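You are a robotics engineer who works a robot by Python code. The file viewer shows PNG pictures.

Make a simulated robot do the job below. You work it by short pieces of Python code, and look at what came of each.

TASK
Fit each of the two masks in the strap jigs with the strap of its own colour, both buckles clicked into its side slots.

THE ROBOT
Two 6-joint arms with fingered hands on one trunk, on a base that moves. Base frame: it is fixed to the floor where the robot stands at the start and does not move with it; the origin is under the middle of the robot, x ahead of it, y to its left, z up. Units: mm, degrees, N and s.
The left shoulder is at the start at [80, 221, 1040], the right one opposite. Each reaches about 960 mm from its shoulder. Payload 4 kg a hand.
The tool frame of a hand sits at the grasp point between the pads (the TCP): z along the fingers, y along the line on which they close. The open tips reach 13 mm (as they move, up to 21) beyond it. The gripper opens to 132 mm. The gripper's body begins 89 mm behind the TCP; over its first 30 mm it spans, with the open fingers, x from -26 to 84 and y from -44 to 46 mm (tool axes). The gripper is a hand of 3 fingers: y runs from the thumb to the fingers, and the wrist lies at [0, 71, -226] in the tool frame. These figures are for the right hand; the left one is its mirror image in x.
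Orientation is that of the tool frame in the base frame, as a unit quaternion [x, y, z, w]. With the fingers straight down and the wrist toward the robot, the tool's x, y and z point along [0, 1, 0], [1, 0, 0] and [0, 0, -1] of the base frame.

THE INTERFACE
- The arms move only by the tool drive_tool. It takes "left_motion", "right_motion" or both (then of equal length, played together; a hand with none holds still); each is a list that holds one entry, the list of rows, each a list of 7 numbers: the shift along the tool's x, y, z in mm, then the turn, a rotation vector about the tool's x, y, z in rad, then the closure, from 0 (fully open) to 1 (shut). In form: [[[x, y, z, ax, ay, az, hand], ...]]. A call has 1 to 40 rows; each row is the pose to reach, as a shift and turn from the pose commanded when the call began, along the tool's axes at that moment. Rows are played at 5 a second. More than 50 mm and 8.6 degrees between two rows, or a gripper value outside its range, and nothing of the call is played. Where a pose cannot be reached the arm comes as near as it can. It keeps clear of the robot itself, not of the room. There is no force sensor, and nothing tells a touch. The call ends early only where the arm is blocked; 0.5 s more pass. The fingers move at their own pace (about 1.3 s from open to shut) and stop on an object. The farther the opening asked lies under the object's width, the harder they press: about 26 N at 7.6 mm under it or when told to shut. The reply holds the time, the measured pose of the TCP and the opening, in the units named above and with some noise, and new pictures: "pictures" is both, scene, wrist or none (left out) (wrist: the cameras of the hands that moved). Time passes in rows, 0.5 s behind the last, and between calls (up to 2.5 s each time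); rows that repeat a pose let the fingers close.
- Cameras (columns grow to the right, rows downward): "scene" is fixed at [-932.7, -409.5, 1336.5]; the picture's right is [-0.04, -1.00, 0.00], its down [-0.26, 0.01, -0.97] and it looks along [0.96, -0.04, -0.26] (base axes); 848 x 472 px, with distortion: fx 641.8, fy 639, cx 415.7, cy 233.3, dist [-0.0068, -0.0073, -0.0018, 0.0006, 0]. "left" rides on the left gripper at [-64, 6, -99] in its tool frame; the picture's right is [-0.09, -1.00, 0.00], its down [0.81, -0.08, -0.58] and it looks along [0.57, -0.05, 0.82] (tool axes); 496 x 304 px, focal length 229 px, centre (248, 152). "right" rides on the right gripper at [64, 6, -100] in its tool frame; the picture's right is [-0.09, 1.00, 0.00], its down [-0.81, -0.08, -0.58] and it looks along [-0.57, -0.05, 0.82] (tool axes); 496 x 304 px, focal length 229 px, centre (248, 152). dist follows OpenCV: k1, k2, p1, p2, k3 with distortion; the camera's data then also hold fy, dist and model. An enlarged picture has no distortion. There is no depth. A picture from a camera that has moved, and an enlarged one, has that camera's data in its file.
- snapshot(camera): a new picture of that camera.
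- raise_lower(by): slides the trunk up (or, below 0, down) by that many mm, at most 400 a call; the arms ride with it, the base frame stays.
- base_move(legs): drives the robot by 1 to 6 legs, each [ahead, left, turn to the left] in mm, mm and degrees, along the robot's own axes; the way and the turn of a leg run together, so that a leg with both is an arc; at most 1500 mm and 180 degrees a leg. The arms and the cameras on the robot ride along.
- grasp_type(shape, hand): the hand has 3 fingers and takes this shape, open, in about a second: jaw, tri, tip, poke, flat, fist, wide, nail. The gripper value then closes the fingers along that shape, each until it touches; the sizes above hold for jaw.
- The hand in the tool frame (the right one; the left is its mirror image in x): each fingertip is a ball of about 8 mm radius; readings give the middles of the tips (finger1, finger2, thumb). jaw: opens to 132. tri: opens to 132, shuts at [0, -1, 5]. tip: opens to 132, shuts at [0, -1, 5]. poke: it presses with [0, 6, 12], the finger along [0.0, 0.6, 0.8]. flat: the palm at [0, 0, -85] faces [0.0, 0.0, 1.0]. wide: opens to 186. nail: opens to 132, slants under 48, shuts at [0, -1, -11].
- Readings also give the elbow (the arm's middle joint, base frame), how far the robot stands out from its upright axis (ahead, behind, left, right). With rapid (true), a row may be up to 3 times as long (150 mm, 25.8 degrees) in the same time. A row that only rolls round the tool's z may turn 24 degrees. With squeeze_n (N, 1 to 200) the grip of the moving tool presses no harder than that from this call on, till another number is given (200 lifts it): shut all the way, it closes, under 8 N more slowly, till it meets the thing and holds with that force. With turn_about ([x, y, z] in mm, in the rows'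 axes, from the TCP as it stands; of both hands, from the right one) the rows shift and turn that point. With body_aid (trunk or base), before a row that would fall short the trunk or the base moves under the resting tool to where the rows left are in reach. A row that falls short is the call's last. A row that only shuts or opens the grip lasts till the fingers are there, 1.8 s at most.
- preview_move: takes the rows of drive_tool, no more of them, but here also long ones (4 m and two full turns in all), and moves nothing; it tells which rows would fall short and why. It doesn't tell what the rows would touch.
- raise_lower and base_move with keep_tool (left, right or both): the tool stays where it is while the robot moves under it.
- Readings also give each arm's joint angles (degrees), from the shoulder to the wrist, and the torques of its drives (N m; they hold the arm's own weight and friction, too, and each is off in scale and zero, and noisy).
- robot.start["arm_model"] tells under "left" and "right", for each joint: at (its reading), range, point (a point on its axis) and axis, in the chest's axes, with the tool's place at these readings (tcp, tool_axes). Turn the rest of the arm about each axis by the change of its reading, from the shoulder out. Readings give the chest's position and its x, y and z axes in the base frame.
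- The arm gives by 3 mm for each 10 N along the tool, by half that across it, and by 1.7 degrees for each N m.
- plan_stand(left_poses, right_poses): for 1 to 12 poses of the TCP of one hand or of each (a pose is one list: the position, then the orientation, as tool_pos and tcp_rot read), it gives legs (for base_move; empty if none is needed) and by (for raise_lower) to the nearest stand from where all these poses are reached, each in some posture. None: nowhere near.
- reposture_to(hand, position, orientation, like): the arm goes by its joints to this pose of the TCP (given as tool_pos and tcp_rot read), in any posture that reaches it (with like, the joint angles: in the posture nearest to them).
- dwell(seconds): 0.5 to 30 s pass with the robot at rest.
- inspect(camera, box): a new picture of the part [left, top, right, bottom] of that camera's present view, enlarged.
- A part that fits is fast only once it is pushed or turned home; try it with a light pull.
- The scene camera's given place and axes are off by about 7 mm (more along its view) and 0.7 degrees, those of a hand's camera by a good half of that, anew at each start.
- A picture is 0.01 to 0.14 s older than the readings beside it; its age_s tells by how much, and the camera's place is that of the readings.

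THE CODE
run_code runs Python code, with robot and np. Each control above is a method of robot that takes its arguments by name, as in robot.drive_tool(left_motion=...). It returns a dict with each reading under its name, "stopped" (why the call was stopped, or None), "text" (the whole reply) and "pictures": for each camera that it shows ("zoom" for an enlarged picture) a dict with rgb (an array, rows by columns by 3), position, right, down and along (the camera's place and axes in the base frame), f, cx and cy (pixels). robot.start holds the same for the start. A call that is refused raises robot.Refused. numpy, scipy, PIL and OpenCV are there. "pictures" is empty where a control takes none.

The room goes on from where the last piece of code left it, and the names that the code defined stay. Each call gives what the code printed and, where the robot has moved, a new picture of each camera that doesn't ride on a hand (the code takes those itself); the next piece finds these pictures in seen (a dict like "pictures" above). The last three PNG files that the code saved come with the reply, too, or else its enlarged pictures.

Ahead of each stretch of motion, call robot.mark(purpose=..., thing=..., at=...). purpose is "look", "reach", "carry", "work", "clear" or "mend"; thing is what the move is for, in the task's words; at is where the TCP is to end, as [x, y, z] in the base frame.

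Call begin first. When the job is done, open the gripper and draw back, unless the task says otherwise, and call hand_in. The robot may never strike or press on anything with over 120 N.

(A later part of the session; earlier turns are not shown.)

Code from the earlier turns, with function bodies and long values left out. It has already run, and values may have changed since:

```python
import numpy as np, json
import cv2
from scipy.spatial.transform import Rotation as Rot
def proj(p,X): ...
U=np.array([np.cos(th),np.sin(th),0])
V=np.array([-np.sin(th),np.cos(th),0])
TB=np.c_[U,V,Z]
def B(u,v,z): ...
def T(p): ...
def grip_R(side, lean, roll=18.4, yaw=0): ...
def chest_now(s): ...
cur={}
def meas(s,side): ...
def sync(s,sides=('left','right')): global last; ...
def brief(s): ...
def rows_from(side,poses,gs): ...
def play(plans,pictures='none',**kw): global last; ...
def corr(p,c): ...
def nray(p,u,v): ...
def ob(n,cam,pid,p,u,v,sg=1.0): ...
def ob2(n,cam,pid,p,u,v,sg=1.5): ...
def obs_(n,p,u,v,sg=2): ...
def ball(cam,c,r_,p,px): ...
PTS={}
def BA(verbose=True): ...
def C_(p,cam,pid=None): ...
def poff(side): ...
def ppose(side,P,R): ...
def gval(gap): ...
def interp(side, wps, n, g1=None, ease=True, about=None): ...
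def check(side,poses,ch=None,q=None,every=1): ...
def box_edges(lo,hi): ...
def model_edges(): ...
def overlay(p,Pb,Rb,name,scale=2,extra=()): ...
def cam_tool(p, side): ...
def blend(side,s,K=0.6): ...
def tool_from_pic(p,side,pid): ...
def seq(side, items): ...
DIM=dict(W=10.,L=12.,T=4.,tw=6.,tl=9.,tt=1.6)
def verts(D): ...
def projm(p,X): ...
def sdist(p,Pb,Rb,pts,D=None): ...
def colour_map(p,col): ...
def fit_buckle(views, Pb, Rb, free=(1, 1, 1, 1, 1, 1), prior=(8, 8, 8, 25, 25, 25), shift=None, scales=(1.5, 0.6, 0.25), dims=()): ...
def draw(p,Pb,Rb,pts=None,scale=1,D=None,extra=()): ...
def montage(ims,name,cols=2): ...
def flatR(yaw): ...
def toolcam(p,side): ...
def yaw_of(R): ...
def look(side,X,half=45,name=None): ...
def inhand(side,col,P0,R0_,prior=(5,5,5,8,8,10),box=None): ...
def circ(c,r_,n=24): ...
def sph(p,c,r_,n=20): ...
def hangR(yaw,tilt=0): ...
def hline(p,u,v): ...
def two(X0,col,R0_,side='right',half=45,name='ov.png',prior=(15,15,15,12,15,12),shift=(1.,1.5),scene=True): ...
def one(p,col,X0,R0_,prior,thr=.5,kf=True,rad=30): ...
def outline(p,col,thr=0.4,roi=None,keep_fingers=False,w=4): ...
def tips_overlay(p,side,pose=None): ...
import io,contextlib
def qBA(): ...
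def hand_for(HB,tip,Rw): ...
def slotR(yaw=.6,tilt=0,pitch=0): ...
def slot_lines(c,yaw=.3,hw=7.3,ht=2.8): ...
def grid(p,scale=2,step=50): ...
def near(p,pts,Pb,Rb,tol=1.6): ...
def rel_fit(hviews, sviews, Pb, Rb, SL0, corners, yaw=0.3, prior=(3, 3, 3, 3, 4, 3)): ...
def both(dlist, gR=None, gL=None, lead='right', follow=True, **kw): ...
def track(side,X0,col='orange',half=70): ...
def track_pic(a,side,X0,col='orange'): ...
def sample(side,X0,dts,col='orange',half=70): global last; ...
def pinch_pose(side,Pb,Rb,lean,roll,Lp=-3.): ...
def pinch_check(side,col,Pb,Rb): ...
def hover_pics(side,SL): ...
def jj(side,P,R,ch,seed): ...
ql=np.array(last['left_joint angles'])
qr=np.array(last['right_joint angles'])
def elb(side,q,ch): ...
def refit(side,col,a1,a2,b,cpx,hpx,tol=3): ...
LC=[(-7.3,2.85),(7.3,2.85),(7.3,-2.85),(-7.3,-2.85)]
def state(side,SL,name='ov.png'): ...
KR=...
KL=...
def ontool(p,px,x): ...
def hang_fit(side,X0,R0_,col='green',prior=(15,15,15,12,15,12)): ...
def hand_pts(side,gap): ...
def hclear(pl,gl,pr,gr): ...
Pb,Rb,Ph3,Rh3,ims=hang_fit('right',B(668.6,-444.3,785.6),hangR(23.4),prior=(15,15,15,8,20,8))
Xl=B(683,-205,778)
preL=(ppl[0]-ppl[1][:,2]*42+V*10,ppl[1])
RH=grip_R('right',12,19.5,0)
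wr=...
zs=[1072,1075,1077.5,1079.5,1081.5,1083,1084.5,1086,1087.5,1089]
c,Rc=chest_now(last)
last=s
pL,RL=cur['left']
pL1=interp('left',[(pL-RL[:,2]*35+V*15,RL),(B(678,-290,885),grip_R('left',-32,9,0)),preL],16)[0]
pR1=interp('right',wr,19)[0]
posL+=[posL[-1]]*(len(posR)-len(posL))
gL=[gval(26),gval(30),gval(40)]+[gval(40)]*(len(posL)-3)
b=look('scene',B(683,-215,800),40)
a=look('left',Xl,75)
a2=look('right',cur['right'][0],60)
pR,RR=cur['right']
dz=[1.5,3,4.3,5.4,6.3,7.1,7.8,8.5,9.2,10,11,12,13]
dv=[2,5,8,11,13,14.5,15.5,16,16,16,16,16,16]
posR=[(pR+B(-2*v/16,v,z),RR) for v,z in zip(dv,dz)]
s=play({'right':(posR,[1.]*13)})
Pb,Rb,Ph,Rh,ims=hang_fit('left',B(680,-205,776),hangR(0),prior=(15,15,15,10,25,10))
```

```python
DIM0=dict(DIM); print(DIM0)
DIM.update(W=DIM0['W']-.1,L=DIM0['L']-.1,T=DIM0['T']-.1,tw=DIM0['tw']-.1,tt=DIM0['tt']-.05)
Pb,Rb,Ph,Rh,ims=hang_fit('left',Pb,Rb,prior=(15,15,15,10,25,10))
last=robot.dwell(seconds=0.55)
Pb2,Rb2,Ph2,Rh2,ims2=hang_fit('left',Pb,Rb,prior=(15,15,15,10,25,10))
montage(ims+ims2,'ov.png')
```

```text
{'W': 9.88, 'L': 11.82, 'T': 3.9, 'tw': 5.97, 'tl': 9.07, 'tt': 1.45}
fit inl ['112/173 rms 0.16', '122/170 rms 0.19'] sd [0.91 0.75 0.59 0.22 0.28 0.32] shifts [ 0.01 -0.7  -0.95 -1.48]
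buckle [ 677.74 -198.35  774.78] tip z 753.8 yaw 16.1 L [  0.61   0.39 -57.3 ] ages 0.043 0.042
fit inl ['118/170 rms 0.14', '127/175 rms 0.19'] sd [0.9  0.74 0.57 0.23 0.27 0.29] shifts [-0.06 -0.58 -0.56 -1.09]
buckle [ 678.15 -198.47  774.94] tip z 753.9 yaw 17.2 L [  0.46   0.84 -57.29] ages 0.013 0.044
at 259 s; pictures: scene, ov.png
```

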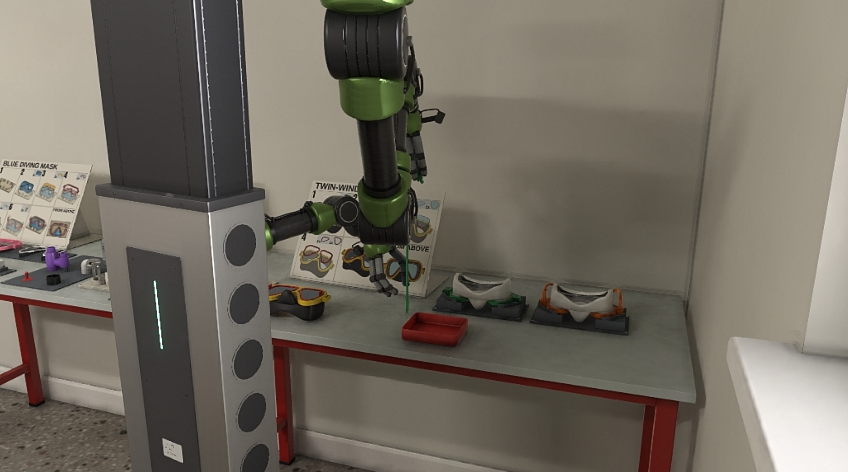

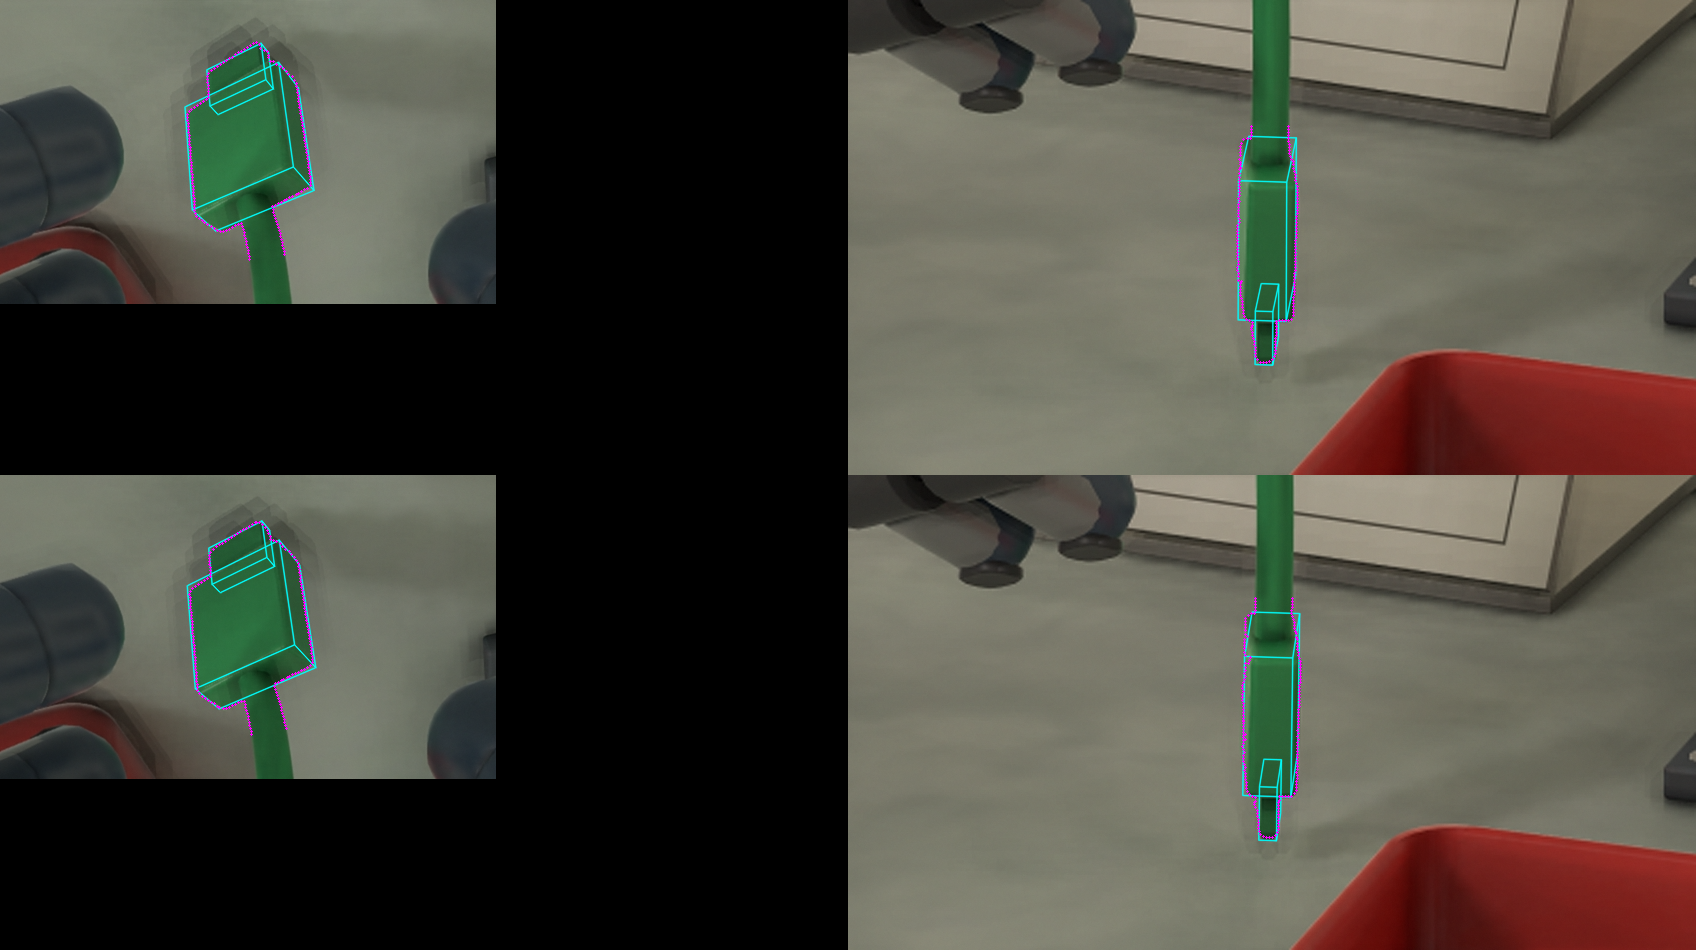

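```python
def hang_best(side,X0,yaws,col='green'):
    b=look('scene',X0,20); a=look(side,X0,55)
    pa,pb=C_(a,side),C_(b,'scene'); vs=[]
    for p in (pa,pb):
        pts=outline(p,col,thr=.35,keep_fingers=(p is pb)); k=p['f']/((X0-p['position'])@p['along'])
        vs.append((p,pts[np.linalg.norm(pts-proj(p,X0+[0,0,-6]),axis=1)<22*k]))
    best=None
    for yw in yaws:
        f=io.StringIO()
        with contextlib.redirect_stdout(f): Pb,Rb=fit_buckle(vs,X0,hangR(yw),prior=(15,15,15,6,10,6),shift=[1.,1.],scales=(2,1,.5,.25))
        sh=fit_buckle.shifts; cost=sum(np.minimum(np.abs(sdist(p,Pb+s_,Rb,pts))*((Pb-p['position'])@p['along'])/p['f'],.5).mean() for (p,pts),s_ in zip(vs,sh))
        print(yw,round(cost,3),T(Pb),round(yaw_of(Rb),1),TB.T@Rb[:,1]*57.3,f.getvalue()[8:55])
        if best is None or cost<best[0]: best=(cost,Pb,Rb,sh)
    _,Pb,Rb,sh=best
    ims=[draw(p,Pb+s_,Rb,pts,sc_) for (p,pts),s_,sc_ in zip(vs,sh,(2,1))]
    pt_,Rt_=tool_from_pic(a,side,None)
    return Pb,Rb,Rt_.T@(Pb+sh[0]-pt_),Rt_.T@Rb,ims
Pb,Rb,Ph,Rh,ims=hang_best('left',Pb2,(0,10,20,30)); montage(ims,'ov.png')
```

```text
0 0.449 [ 678.16 -198.54  774.89] 17.0 [  0.52   0.93 -57.29] ['129/179 rms 0.14', '122/164 rms 0.18'] sd [0.
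10 0.449 [ 678.16 -198.54  774.89] 17.1 [  0.52   0.92 -57.29] ['130/179 rms 0.15', '122/164 rms 0.18'] sd [0.
20 0.449 [ 678.16 -198.53  774.9 ] 17.1 [  0.52   0.92 -57.29] ['130/179 rms 0.15', '122/164 rms 0.18'] sd [0.
30 0.188 [ 678.76 -196.4   776.15] 23.8 [  0.7    2.13 -57.26] ['158/179 rms 0.05', '158/164 rms 0.11'] sd [0.
at 259 s; pictures: ov.png
```

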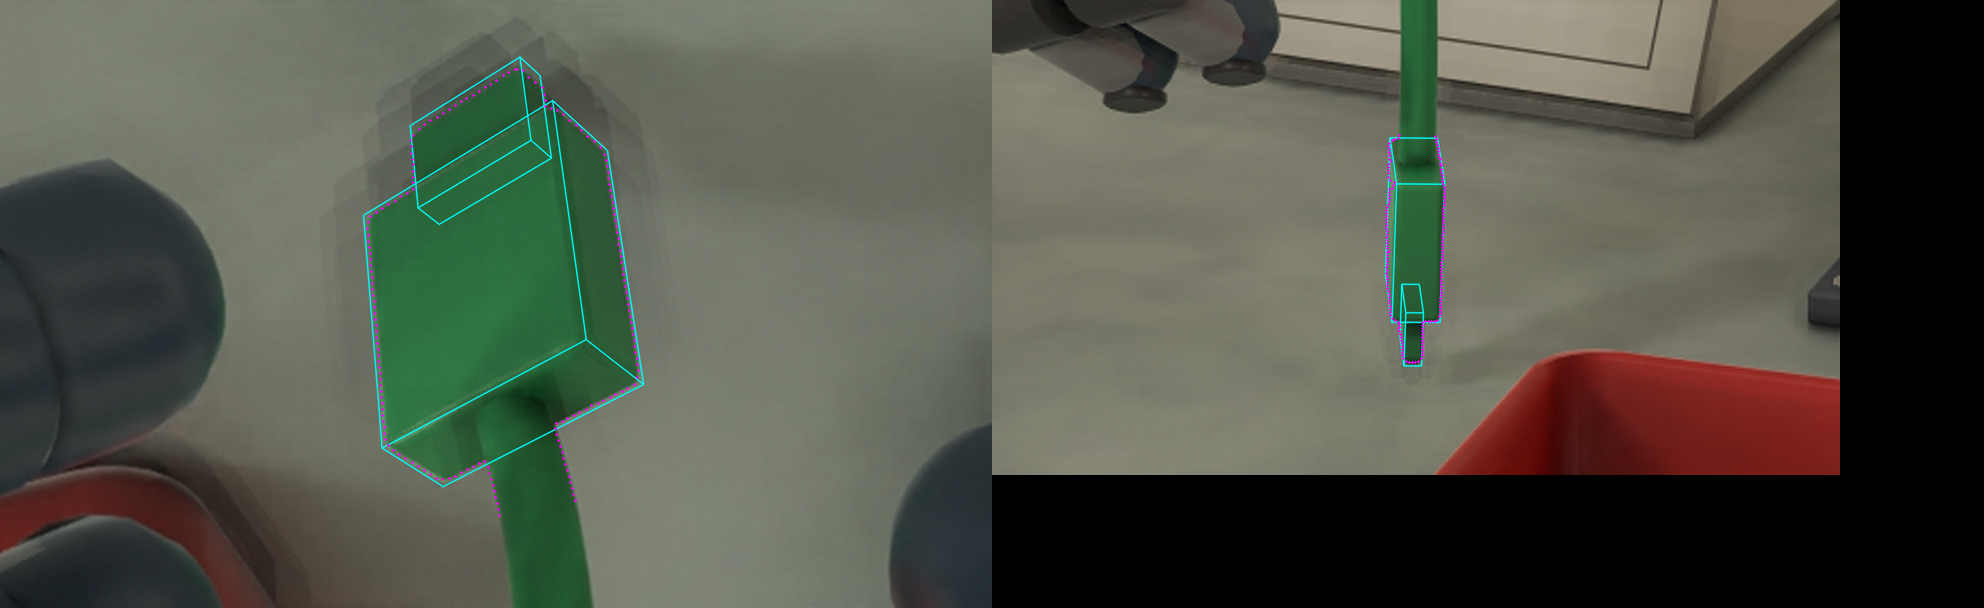

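```python
pc,Rc_=cur['left']; Pbw=(pc+Rc_@Ph+Pb)/2; Rbw=hangR(23.8); print(T(pc+Rc_@Ph),T(Pbw))
pp=pinch_pose('left',Pbw,Rbw,25,18.5)
pl=interp('left',[(pp[0]-pp[1][:,2]*18,pp[1]),pp],9,gval(34)); check('left',pl[0])
W_,r_=hand_pts('left',36)
def tray_clear(P_):
    Wp=np.array([T(x) for x in P_[0]+W_@P_[1].T]); d=np.c_[np.maximum(Wp[:,0]-643,0),np.maximum(Wp[:,1]+234,0),np.maximum(Wp[:,2]-777,0)]
    return (np.linalg.norm(d,axis=1)-r_).min().round(1),(Wp[:,2]-r_).min().round(1)
cl=[tray_clear(x) for x in pl[0]]; print(cl[-3:])
if min(c[0] for c in cl)>6:
    robot.mark(purpose='reach',thing='green strap, hanging left buckle',at=pp[0].tolist())
    s=play({'left':pl}); print(s['time_s'],s['left_finger_gap'],s['left_fingertips']); blend('left',s,.4)
    Ph,Rh,ims=pinch_check('left','green',Pbw,Rbw); montage(ims,'ov.png')
```

```text
[ 678.87 -196.93  776.78] [ 678.81 -196.67  776.47]
left q min [ -35.   -6.   95.  -32.  -49. -155.    0.] max [ -24.   -4.  102.    5.  -45. -108.    0.] end [ -35.   -4.   95.  -32.  -47. -108.    0.]
[(np.float64(29.7), np.float64(774.2)), (np.float64(23.5), np.float64(765.4)), (np.float64(19.6), np.float64(757.6))]
left err [-0.92 -2.33 -1.16] 0.34 deg
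261.0 34.2 [[-11.8, 25.8, 4.3], [11.8, 24.3, 4.8], [-0.2, -26.7, 3.5]]
fit inl ['171/219 rms 0.10'] sd [0.1  0.3  0.5  0.7  1.   0.31] shifts [0. 0.]
pinch in buckle frame [-0.53 -2.96  0.8 ] buckle [ 679.25 -197.96  776.03] yaw 22.731897858626816 L [  0.23   3.4  -56.9 ]
at 261 s; pictures: scene, ov.png
```

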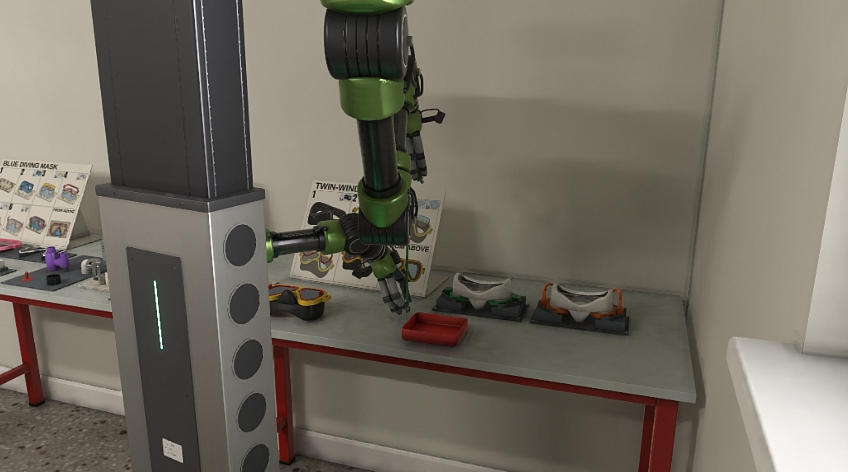

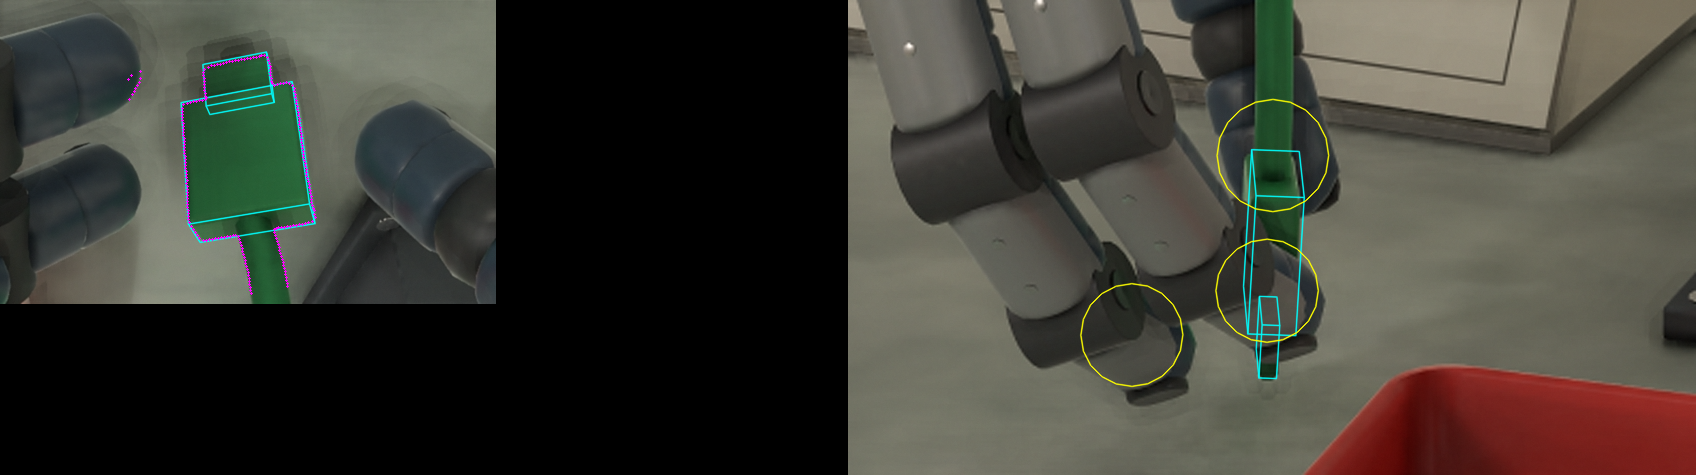

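```python
p0,R0_=cur['left']; p1=p0+Rbw[:,0]*.5+V*.3
s=play({'left':([(p1,R0_)]*2,[1.,1.])},squeeze_n=10); print(s['time_s'],s['left_finger_gap'],s['left_fingertips'])
HBL=(Ph.copy(),Rh.copy()); HBR=(Ph3+[0,0,0],Rh3.copy())
b=look('scene',Pbw,22); a=look('left',Pbw,60)
montage([cv2.resize(a['rgb'],None,fx=1.56,fy=1.56),b['rgb']],'ov.png')
for k in ('gL','gR'): print(k,T(PTS[k]))
sl=[look('scene',PTS[k],12) for k in ('gL','gR')]
montage([draw(C_(z,'scene'),None,None,extra=slot_lines(PTS[k]-U*.5)) for z,k in zip(sl,('gL','gR'))],'ov2.png')
```

```text
left err [-1.19 -0.89 -0.2 ] 0.2 deg
262.7 9.4 [[-11.7, 6.4, 4.5], [11.2, 16.8, 6.1], [0.2, -13.7, 3.1]]
gL [ 785.53 -271.09  792.74]
gR [ 788.63 -447.59  792.72]
at 263 s; pictures: scene, ov.png, ov2.png
```

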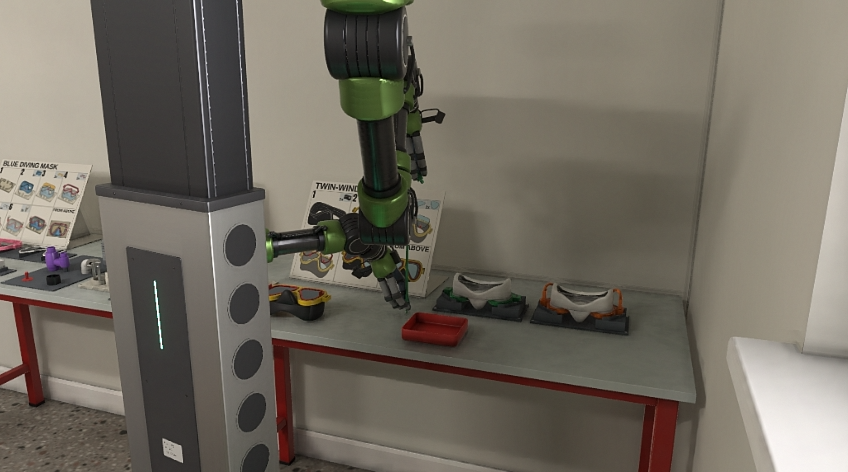

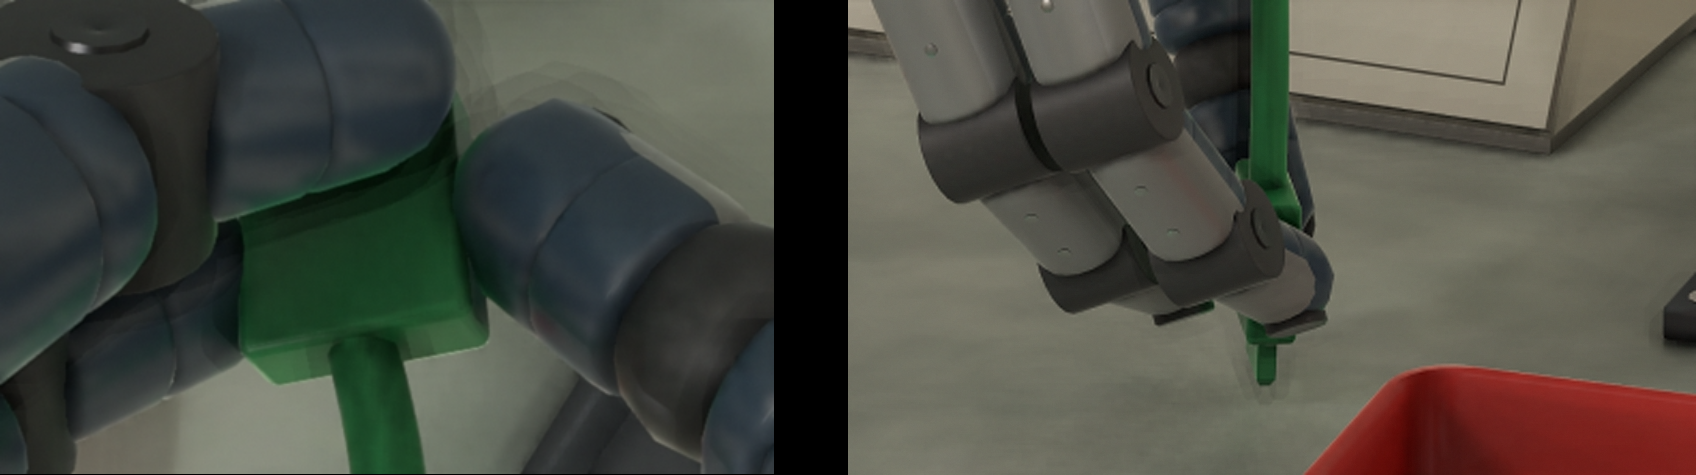

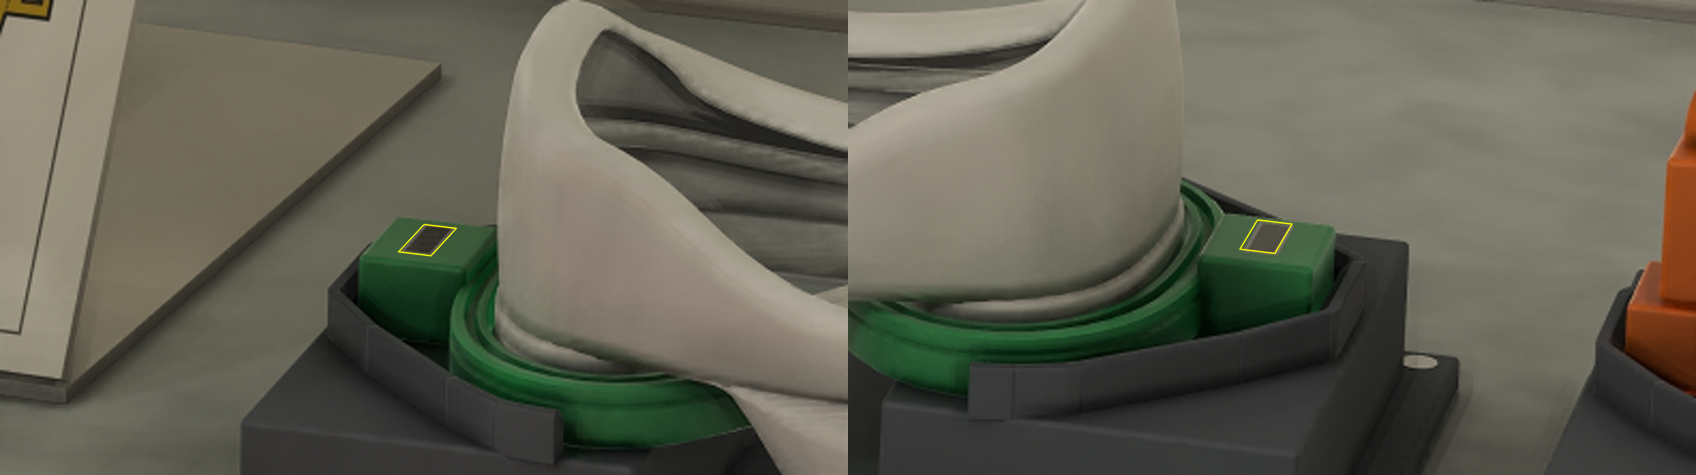

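```python
def nomHB(side,lean,roll):
    p,R=pinch_pose(side,np.zeros(3),hangR(0),lean,roll); return (R.T@(-p),R.T@hangR(0))
HBs={'left':nomHB('left',25,18.5),'right':nomHB('right',23,19.5)}; print(HBs['left'][0],HBs['right'][0])
SLs={'left':PTS['gL']-U*.5,'right':PTS['gR']-U*.5}
hl=hand_for(HBs['left'],SLs['left']+B(0,2,14),slotR(0)); hr=hand_for(HBs['right'],SLs['right']+B(0,-2,14),slotR(1))
blend('left',last,.4); blend('right',last,.4)
wl=[ppose('left',B(688,-222,875),grip_R('left',-25,18.5,10)),ppose('left',B(745,-260,935),grip_R('left',-25,18.5,2)),(hl[0]+B(-2,1,65),hl[1]),hl]
wr=[ppose('right',B(698,-325,1078),grip_R('right',-5,19.5,0)),ppose('right',B(755,-420,995),grip_R('right',-20,19.5,0)),(hr[0]+B(-2,-1,80),hr[1]),hr]
plL=interp('left',wl,26); plR=interp('right',wr,26)
check('left',plL[0]); check('right',plR[0])
for a_,b_ in list(zip(plL[0],plR[0]))[::3]: print(T(a_[0]).round(),T(b_[0]).round(),int(np.linalg.norm(a_[0]-b_[0])),hclear(a_,20,b_,20)[0])
pv=robot.preview_move(left_motion=[rows_from('left',*plL)],right_motion=[rows_from('right',*plR)]); print(pv['text'][:300])
W_,r_=hand_pts('right',20); Wp=np.array([T(x) for x in hr[0]-[0,0,24]+W_@hr[1].T])
for nm,X in [('orange buckle top',(788,-516,817)),('orange cord top',(795,-524,836)),('orange skirt top',(790,-534,839)),('skirt',(790,-545,836))]:
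    d=np.linalg.norm(Wp-X,axis=1)-r_; print(nm,d.min().round(),Wp[d.argmin()].round())
```

```text
[4.8  0.4  7.02] [-4.9   0.39  7.06]
left q min [ -35.   -4.   77.  -30.  -61. -156.    0.] max [ -25.   18.  106.    5.  -42. -110.    0.] end [ -25.   18.   77.    5.  -42. -156.    0.]
right q min [ -22.   21.   60.   -4. -113.  130.    0.] max [ 19.  29. 128.  50. -73. 166.   0.] end [ 19.  29.  60.  50. -73. 130.   0.]
[ 678. -191.  787.] [ 684. -233. 1106.] 321 171.7
[ 680. -195.  814.] [ 686. -270. 1100.] 296 160.8
[ 684. -204.  849.] [ 695. -316. 1087.] 263 154.8
[ 691. -219.  885.] [ 715. -363. 1064.] 232 156.7
[ 720. -240.  923.] [ 743. -408. 1024.] 196 155.5
[ 755. -256.  934.] [ 768. -439.  976.] 188 152.4
[ 785. -261.  899.] [ 787. -457.  922.] 197 160.9
[ 786. -262.  866.] [ 790. -457.  876.] 195 158.6
[ 787. -262.  839.] [ 790. -456.  840.] 194 157.8
every row is in reach
left fingertips at the last pose, as now bent (base frame): [[643.0, -520.0, 824.0], [617.0, -529.0, 829.0], [648.0, -539.0, 830.0]]
right fingertips at the last pose, as now bent (base frame): [[573.0, -723.0, 827.0], [554.0, -699.0, 831.0], [583.0, -712.0, 832.0]]
orange buckle top 29.0 [ 761. -486.  818.]
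orange cord top 38.0 [ 753. -503.  850.]
orange skirt top 31.0 [ 789. -565.  877.]
skirt 28.0 [ 789. -565.  877.]
at 263 s; pictures: scene
```

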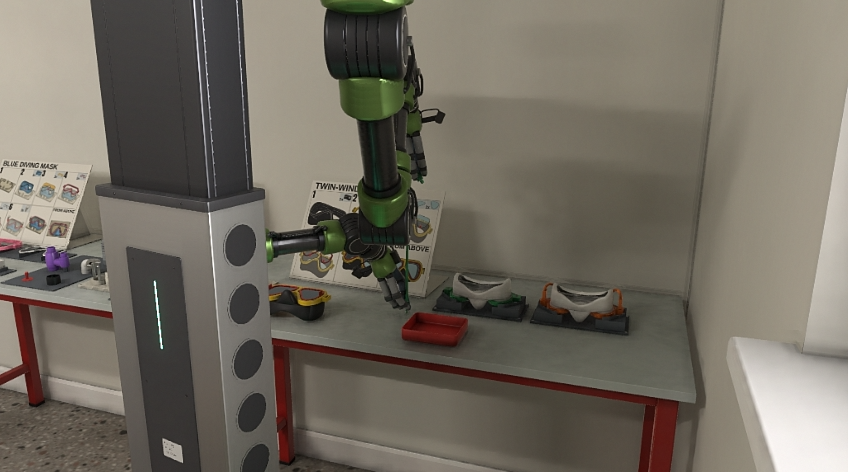

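```python
robot.mark(purpose='carry',thing='green strap: both buckles over the green mask\'s slots',at=hr[0].tolist())
s=play({'left':plL,'right':plR}); brief(s); blend('left',s,.5); blend('right',s,.5)
HV={}
def hover2(side):
    SLx=SLs[side]; H=HBs[side]
    b=look('scene',SLx+[0,0,15],20); a=look(side,SLx+[0,0,18],75)
    pt_,Rt_=tool_from_pic(a,side,None); pc,Rc_=cur[side]
    a1=look(side,SLx,41); a2=look(side,pt_+Rt_@(H[0]+H[1]@[0,-6,0]),41); HV[side]=(a,a1,a2,b)
    return [draw(C_(b,'scene'),pc+Rc_@H[0],Rc_@H[1],extra=slot_lines(SLx)),cv2.resize(draw(C_(a,side),pt_+Rt_@H[0],Rt_@H[1],extra=slot_lines(SLx)),None,fx=1.56,fy=1.56)]
montage(hover2('left')+hover2('right'),'ov.png')
montage([grid(HV[sd][i]) for sd in ('left','right') for i in (1,2)],'ov1.png')
z=look('scene',B(787,-360,830),70,'z.png')
```

```text
left err [-0.09  2.51  0.97] 0.29 deg
right err [-0.17 -1.12  1.63] 0.19 deg
left uvz [ 786.85 -259.61  833.1 ] gap 7.7 q [-25.5, 17.2, 0.0, 78.2, 4.8, -43.0, -155.8] tips [[-12.8, 0.1, 2.0], [11.8, 16.8, 5.1], [-0.5, -13.1, 4.2]]
right uvz [ 790.08 -457.56  834.  ] gap 8.1 q [19.3, 28.3, 0.0, 61.9, 49.6, -74.2, 131.0] tips [[12.6, -3.3, 1.7], [-11.5, 15.6, 5.1], [0.4, -13.0, 2.8]]
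t 269.3 stopped None base [158.9, -129.3, -31.3] chest [166.5, -133.4, 1383.2]
at 269 s; pictures: scene, ov.png, ov1.png, z.png
```

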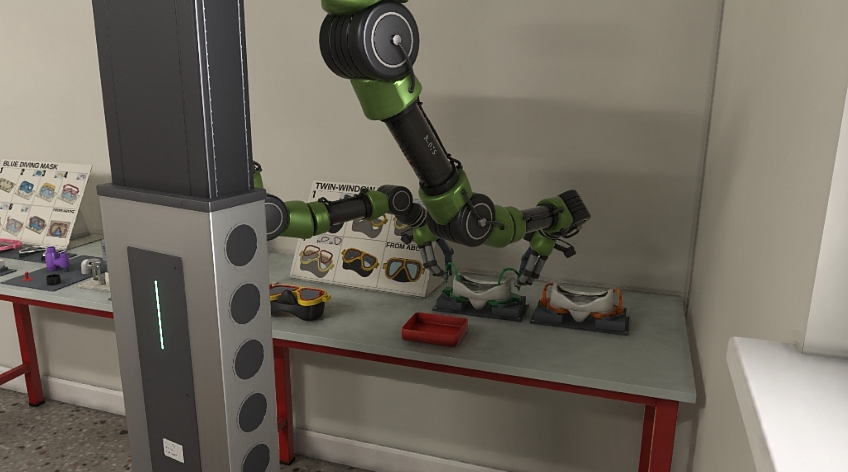

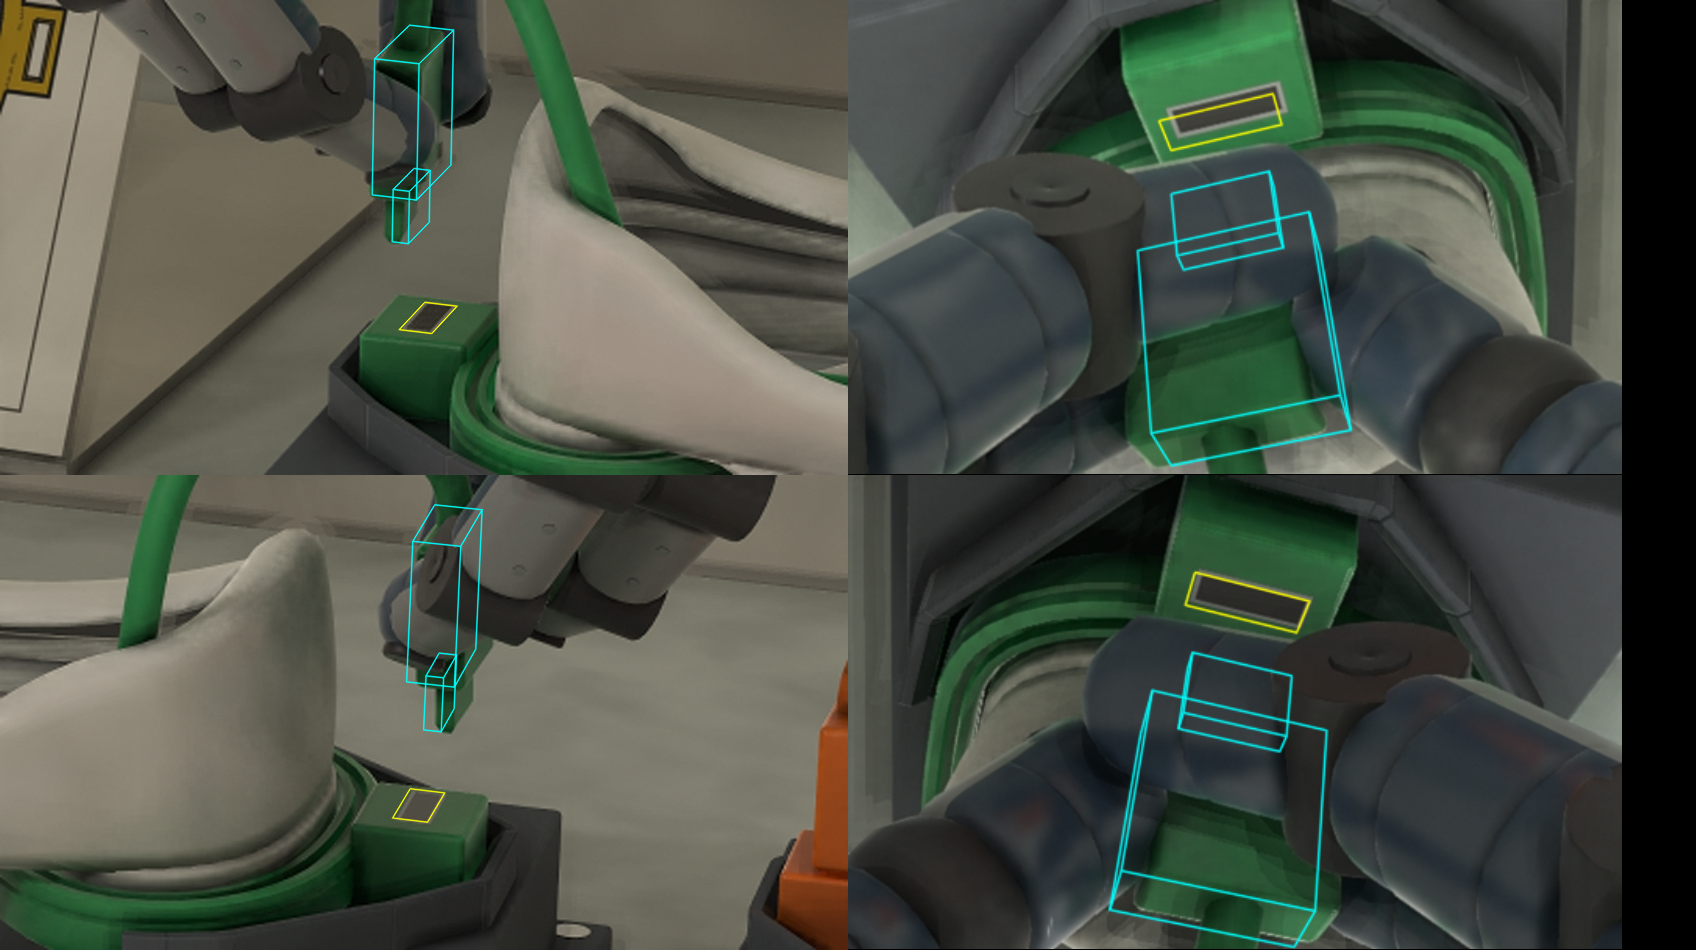

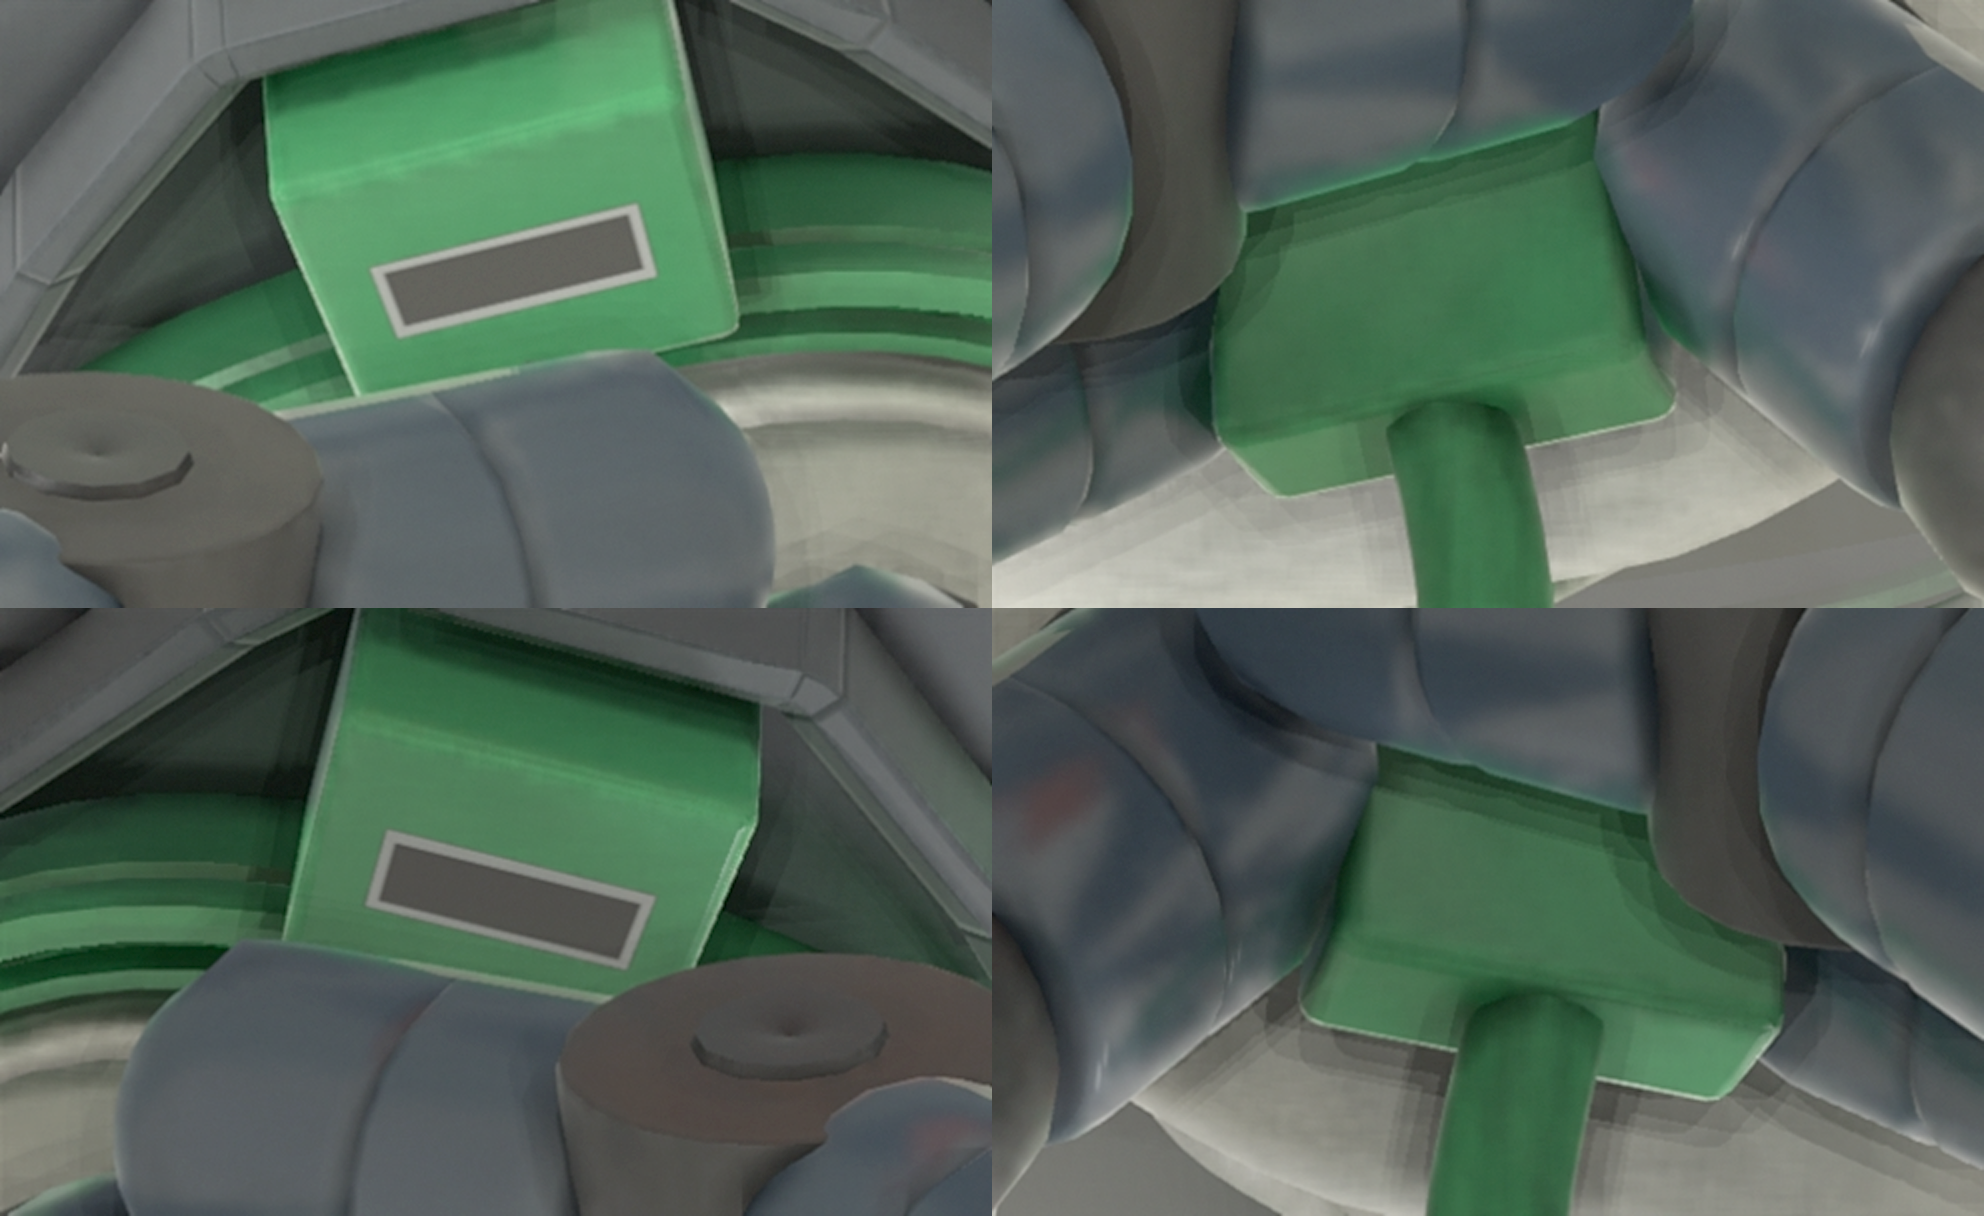

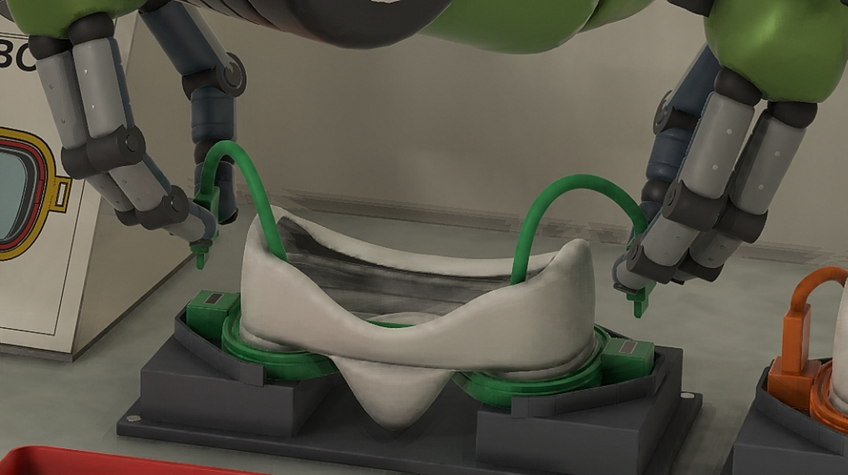

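```python
DIM.update(DIM0)
def refit2(side,cpx,hpx,tol=3,yaw=.6):
    a,a1,a2,b=HV[side]; H=HBs[side]
    pc,Rc_=cur[side]; Pb0,Rb0_=pc+Rc_@H[0],Rc_@H[1]
    pa1,pa2,pb=C_(a1,side),C_(a2,side),C_(b,'scene'); hp=np.array(hpx)/2
    allp=outline(pb,'green',thr=.3,keep_fingers=True); allp=allp[allp[:,1]<proj(pb,SLs[side]+U*12)[1]+100]
    cs=[(pa1,1,xy,np.array(px)/2) for xy,px in cpx]
    P,R=Pb0,Rb0_
    for tl_ in (tol,1.2):
        sp=near(pb,allp,P,R,tol=tl_); P,R,SLx,t=rel_fit([(pa2,hp)],[(pb,sp)],P,R,SLs[side],cs,yaw=yaw)
    return (P,R,SLx,t),[draw(pb,P,R,sp,extra=slot_lines(SLx)),cv2.resize(draw(pa2,P+t,R,hp),None,fx=1.56,fy=1.56)]
RC=[(7.3,-2.85),(-7.3,-2.85),(-7.3,2.85),(7.3,2.85)]
FL,iL=refit2('left',list(zip(LC,[(371,269),(638,204),(658,276),(399,338)])),[(222,345),(223,400),(228,440),(253,466),(280,492),(294,496),(338,487),(393,476),(543,445),(608,431),(668,418),(683,402)])
FR,iR=refit2('right',list(zip(RC,[(386,221),(656,289),(628,361),(365,298)])),[(311,395),(326,414),(388,427),(458,442),(613,472),(668,482),(720,492),(733,488),(758,454),(787,417),(793,382),(793,347)])
montage(iL+iR,'ov.png')
```

```text
inl ['12/12', '73/127'] corner res [-0.01 -0.07 -0.03 -0.06 -0.    0.07  0.03  0.05] t [-0.23 -0.2  -1.18] slot [ 786.36 -270.71  792.27]
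tip - slot [-2.99  4.39 15.39] yaw 6.0 L [  1.84   3.1  -57.19]
inl ['12/12', '73/91'] corner res [-0.01 -0.07 -0.03 -0.06 -0.01  0.07  0.03  0.05] t [-0.   -0.14 -1.28] slot [ 786.13 -270.78  792.36]
tip - slot [-2.89  4.52 15.38] yaw 6.6 L [  2.09   3.49 -57.16]
inl ['12/12', '44/127'] corner res [ 0.07 -0.04  0.04 -0.1  -0.1   0.09 -0.01  0.06] t [-0.37 -0.37 -0.41] slot [ 788.14 -447.61  792.7 ]
tip - slot [-1.77 -4.32 15.18] yaw 3.8 L [ -0.74  -0.84 -57.29]
inl ['12/12', '52/84'] corner res [ 0.04 -0.04  0.06 -0.09 -0.09  0.12 -0.04  0.07] t [-0.11 -0.52 -0.01] slot [ 787.93 -447.76  792.64]
tip - slot [-1.41 -4.5  14.97] yaw 2.5 L [ -0.06  -1.29 -57.29]
at 269 s; pictures: ov.png
```

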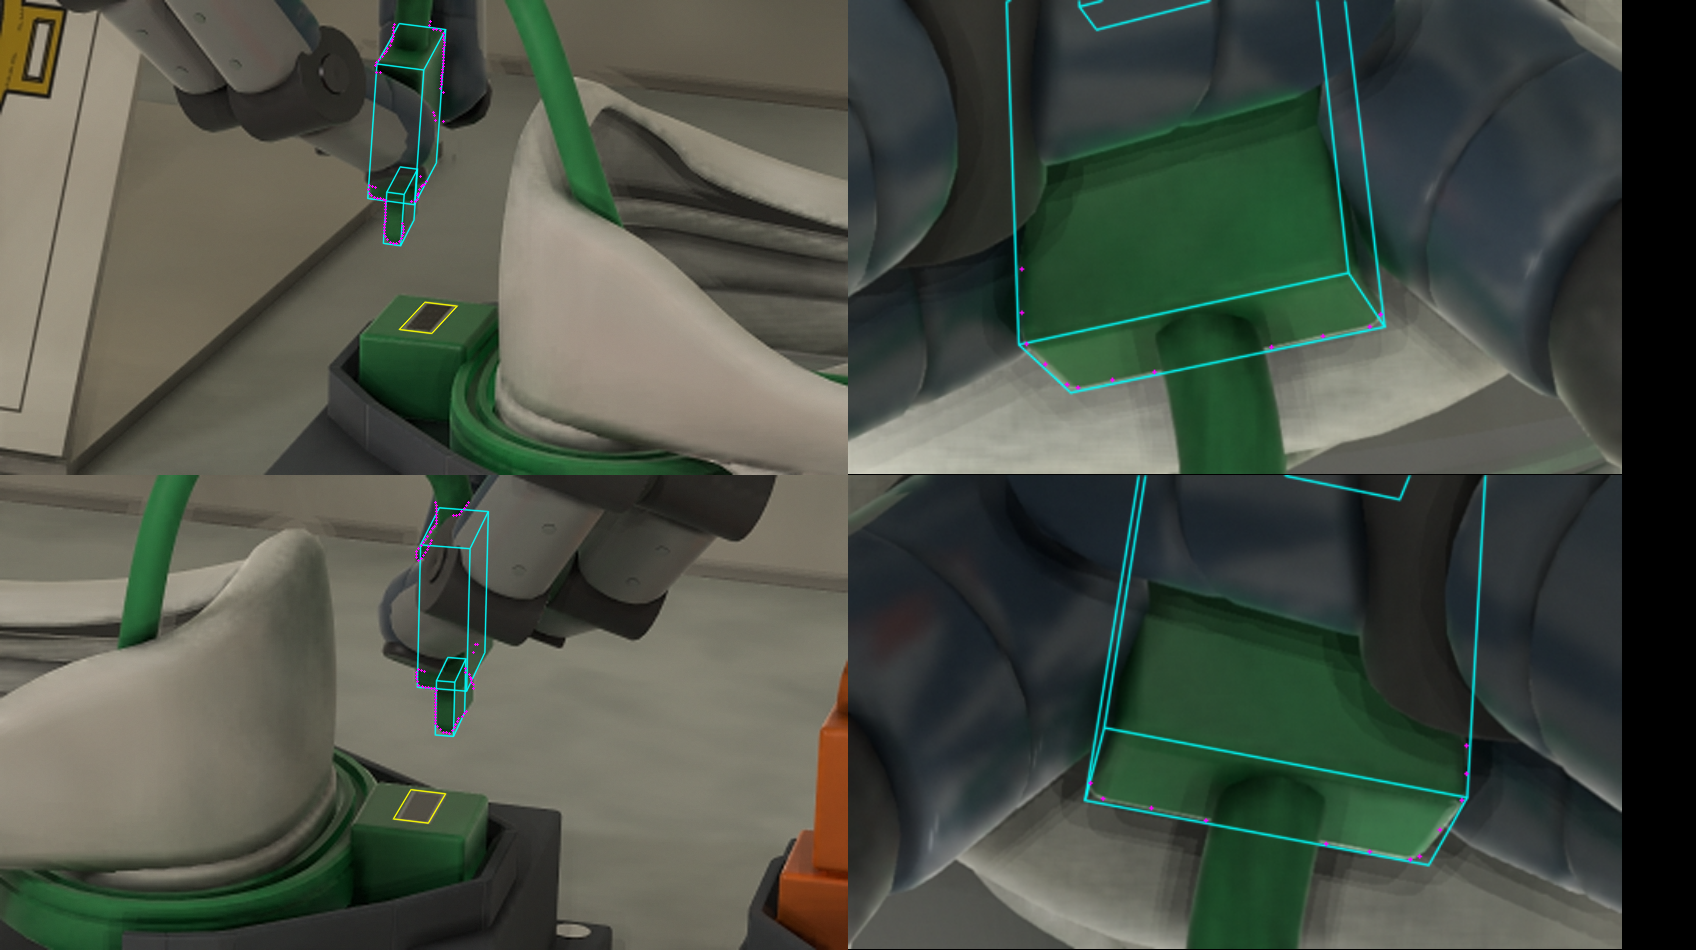

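```python
def refit3(side,cpx,hpx,F0,yaws=(-6,-3,0,3,6),yaw=.6):
    a,a1,a2,b=HV[side]
    P0,R0_=F0[:2]; b2=look('scene',P0+R0_@[0,6,0],12)
    pa1,pa2,pb=C_(a1,side),C_(a2,side),C_(b2,'scene'); hp=np.array(hpx)/2
    allp=outline(pb,'green',thr=.25,keep_fingers=True,w=5)
    ytop=proj(pb,P0+R0_@[-10,8,0])[1]; ybot=proj(pb,SLs[side]+U*11)[1]
    allp=allp[(allp[:,1]>ytop)&(allp[:,1]<max(ybot,proj(pb,P0+R0_@[-6,21,0])[1]+4))]
    cs=[(pa1,1,xy,np.array(px)/2) for xy,px in cpx]; best=None
    sp=near(pb,allp,P0,R0_,tol=1.8)
    for dy in yaws:
        f=io.StringIO()
        with contextlib.redirect_stdout(f): F=rel_fit([(pa2,hp)],[(pb,sp)],P0,Rot.from_euler('z',dy,degrees=True).as_matrix()@R0_,SLs[side],cs,yaw=yaw,prior=(3,3,3,5,5,5))
        P,R,SLx,t=F; cost=np.minimum(np.abs(sdist(pb,P,R,sp))*((P-pb['position'])@pb['along'])/pb['f'],.5).mean()+np.abs(sdist(pa2,P+t,R,hp)).mean()*((P-pa2['position'])@pa2['along'])/pa2['f']
        print(dy,round(cost,3),f.getvalue().split('\n')[1])
        if best is None or cost<best[0]: best=(cost,F)
    P,R,SLx,t=F=best[1]; g=dict(pb); g['rgb']=np.clip((np.asarray(pb['rgb'])/255.)**.65*255,0,255)
    return F,[draw(g,P,R,sp,extra=slot_lines(SLx)),g['rgb'].astype(np.uint8)]
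cL=list(zip(LC,[(371,269),(638,204),(658,276),(399,338)])); hL=[(222,345),(223,400),(228,440),(253,466),(280,492),(294,496),(338,487),(393,476),(543,445),(608,431),(668,418),(683,402)]
cR=list(zip(RC,[(386,221),(656,289),(628,361),(365,298)])); hR=[(311,395),(326,414),(388,427),(458,442),(613,472),(668,482),(720,492),(733,488),(758,454),(787,417),(793,382),(793,347)]
FL2,iL=refit3('left',cL,hL,FL); FR2,iR=refit3('right',cR,hR,FR)
montage(iL+iR,'ov.png')
```

```text
-6 0.276 tip - slot [-2.19  5.09 15.55] yaw 10.4 L [  3.42   3.95 -57.06]
-3 0.288 tip - slot [-2.05  5.22 15.59] yaw 11.4 L [  3.67   4.01 -57.04]
0 0.295 tip - slot [-2.25  5.26 15.61] yaw 12.3 L [  3.21   4.11 -57.06]
3 0.296 tip - slot [-2.22  5.32 15.62] yaw 12.8 L [  3.26   4.19 -57.05]
6 0.301 tip - slot [-2.14  5.44 15.63] yaw 13.8 L [  3.41   4.35 -57.03]
-6 0.198 tip - slot [-0.12 -4.93 15.02] yaw -2.2 L [  2.29  -2.19 -57.21]
-3 0.199 tip - slot [-0.16 -4.93 15.02] yaw -2.1 L [  2.22  -2.19 -57.22]
0 0.2 tip - slot [-0.19 -4.92 15.02] yaw -2.0 L [  2.14  -2.2  -57.22]
3 0.202 tip - slot [-0.22 -4.92 15.02] yaw -1.9 L [  2.09  -2.21 -57.22]
6 0.204 tip - slot [-0.25 -4.92 15.02] yaw -1.8 L [  2.03  -2.22 -57.22]
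at 269 s; pictures: ov.png
```

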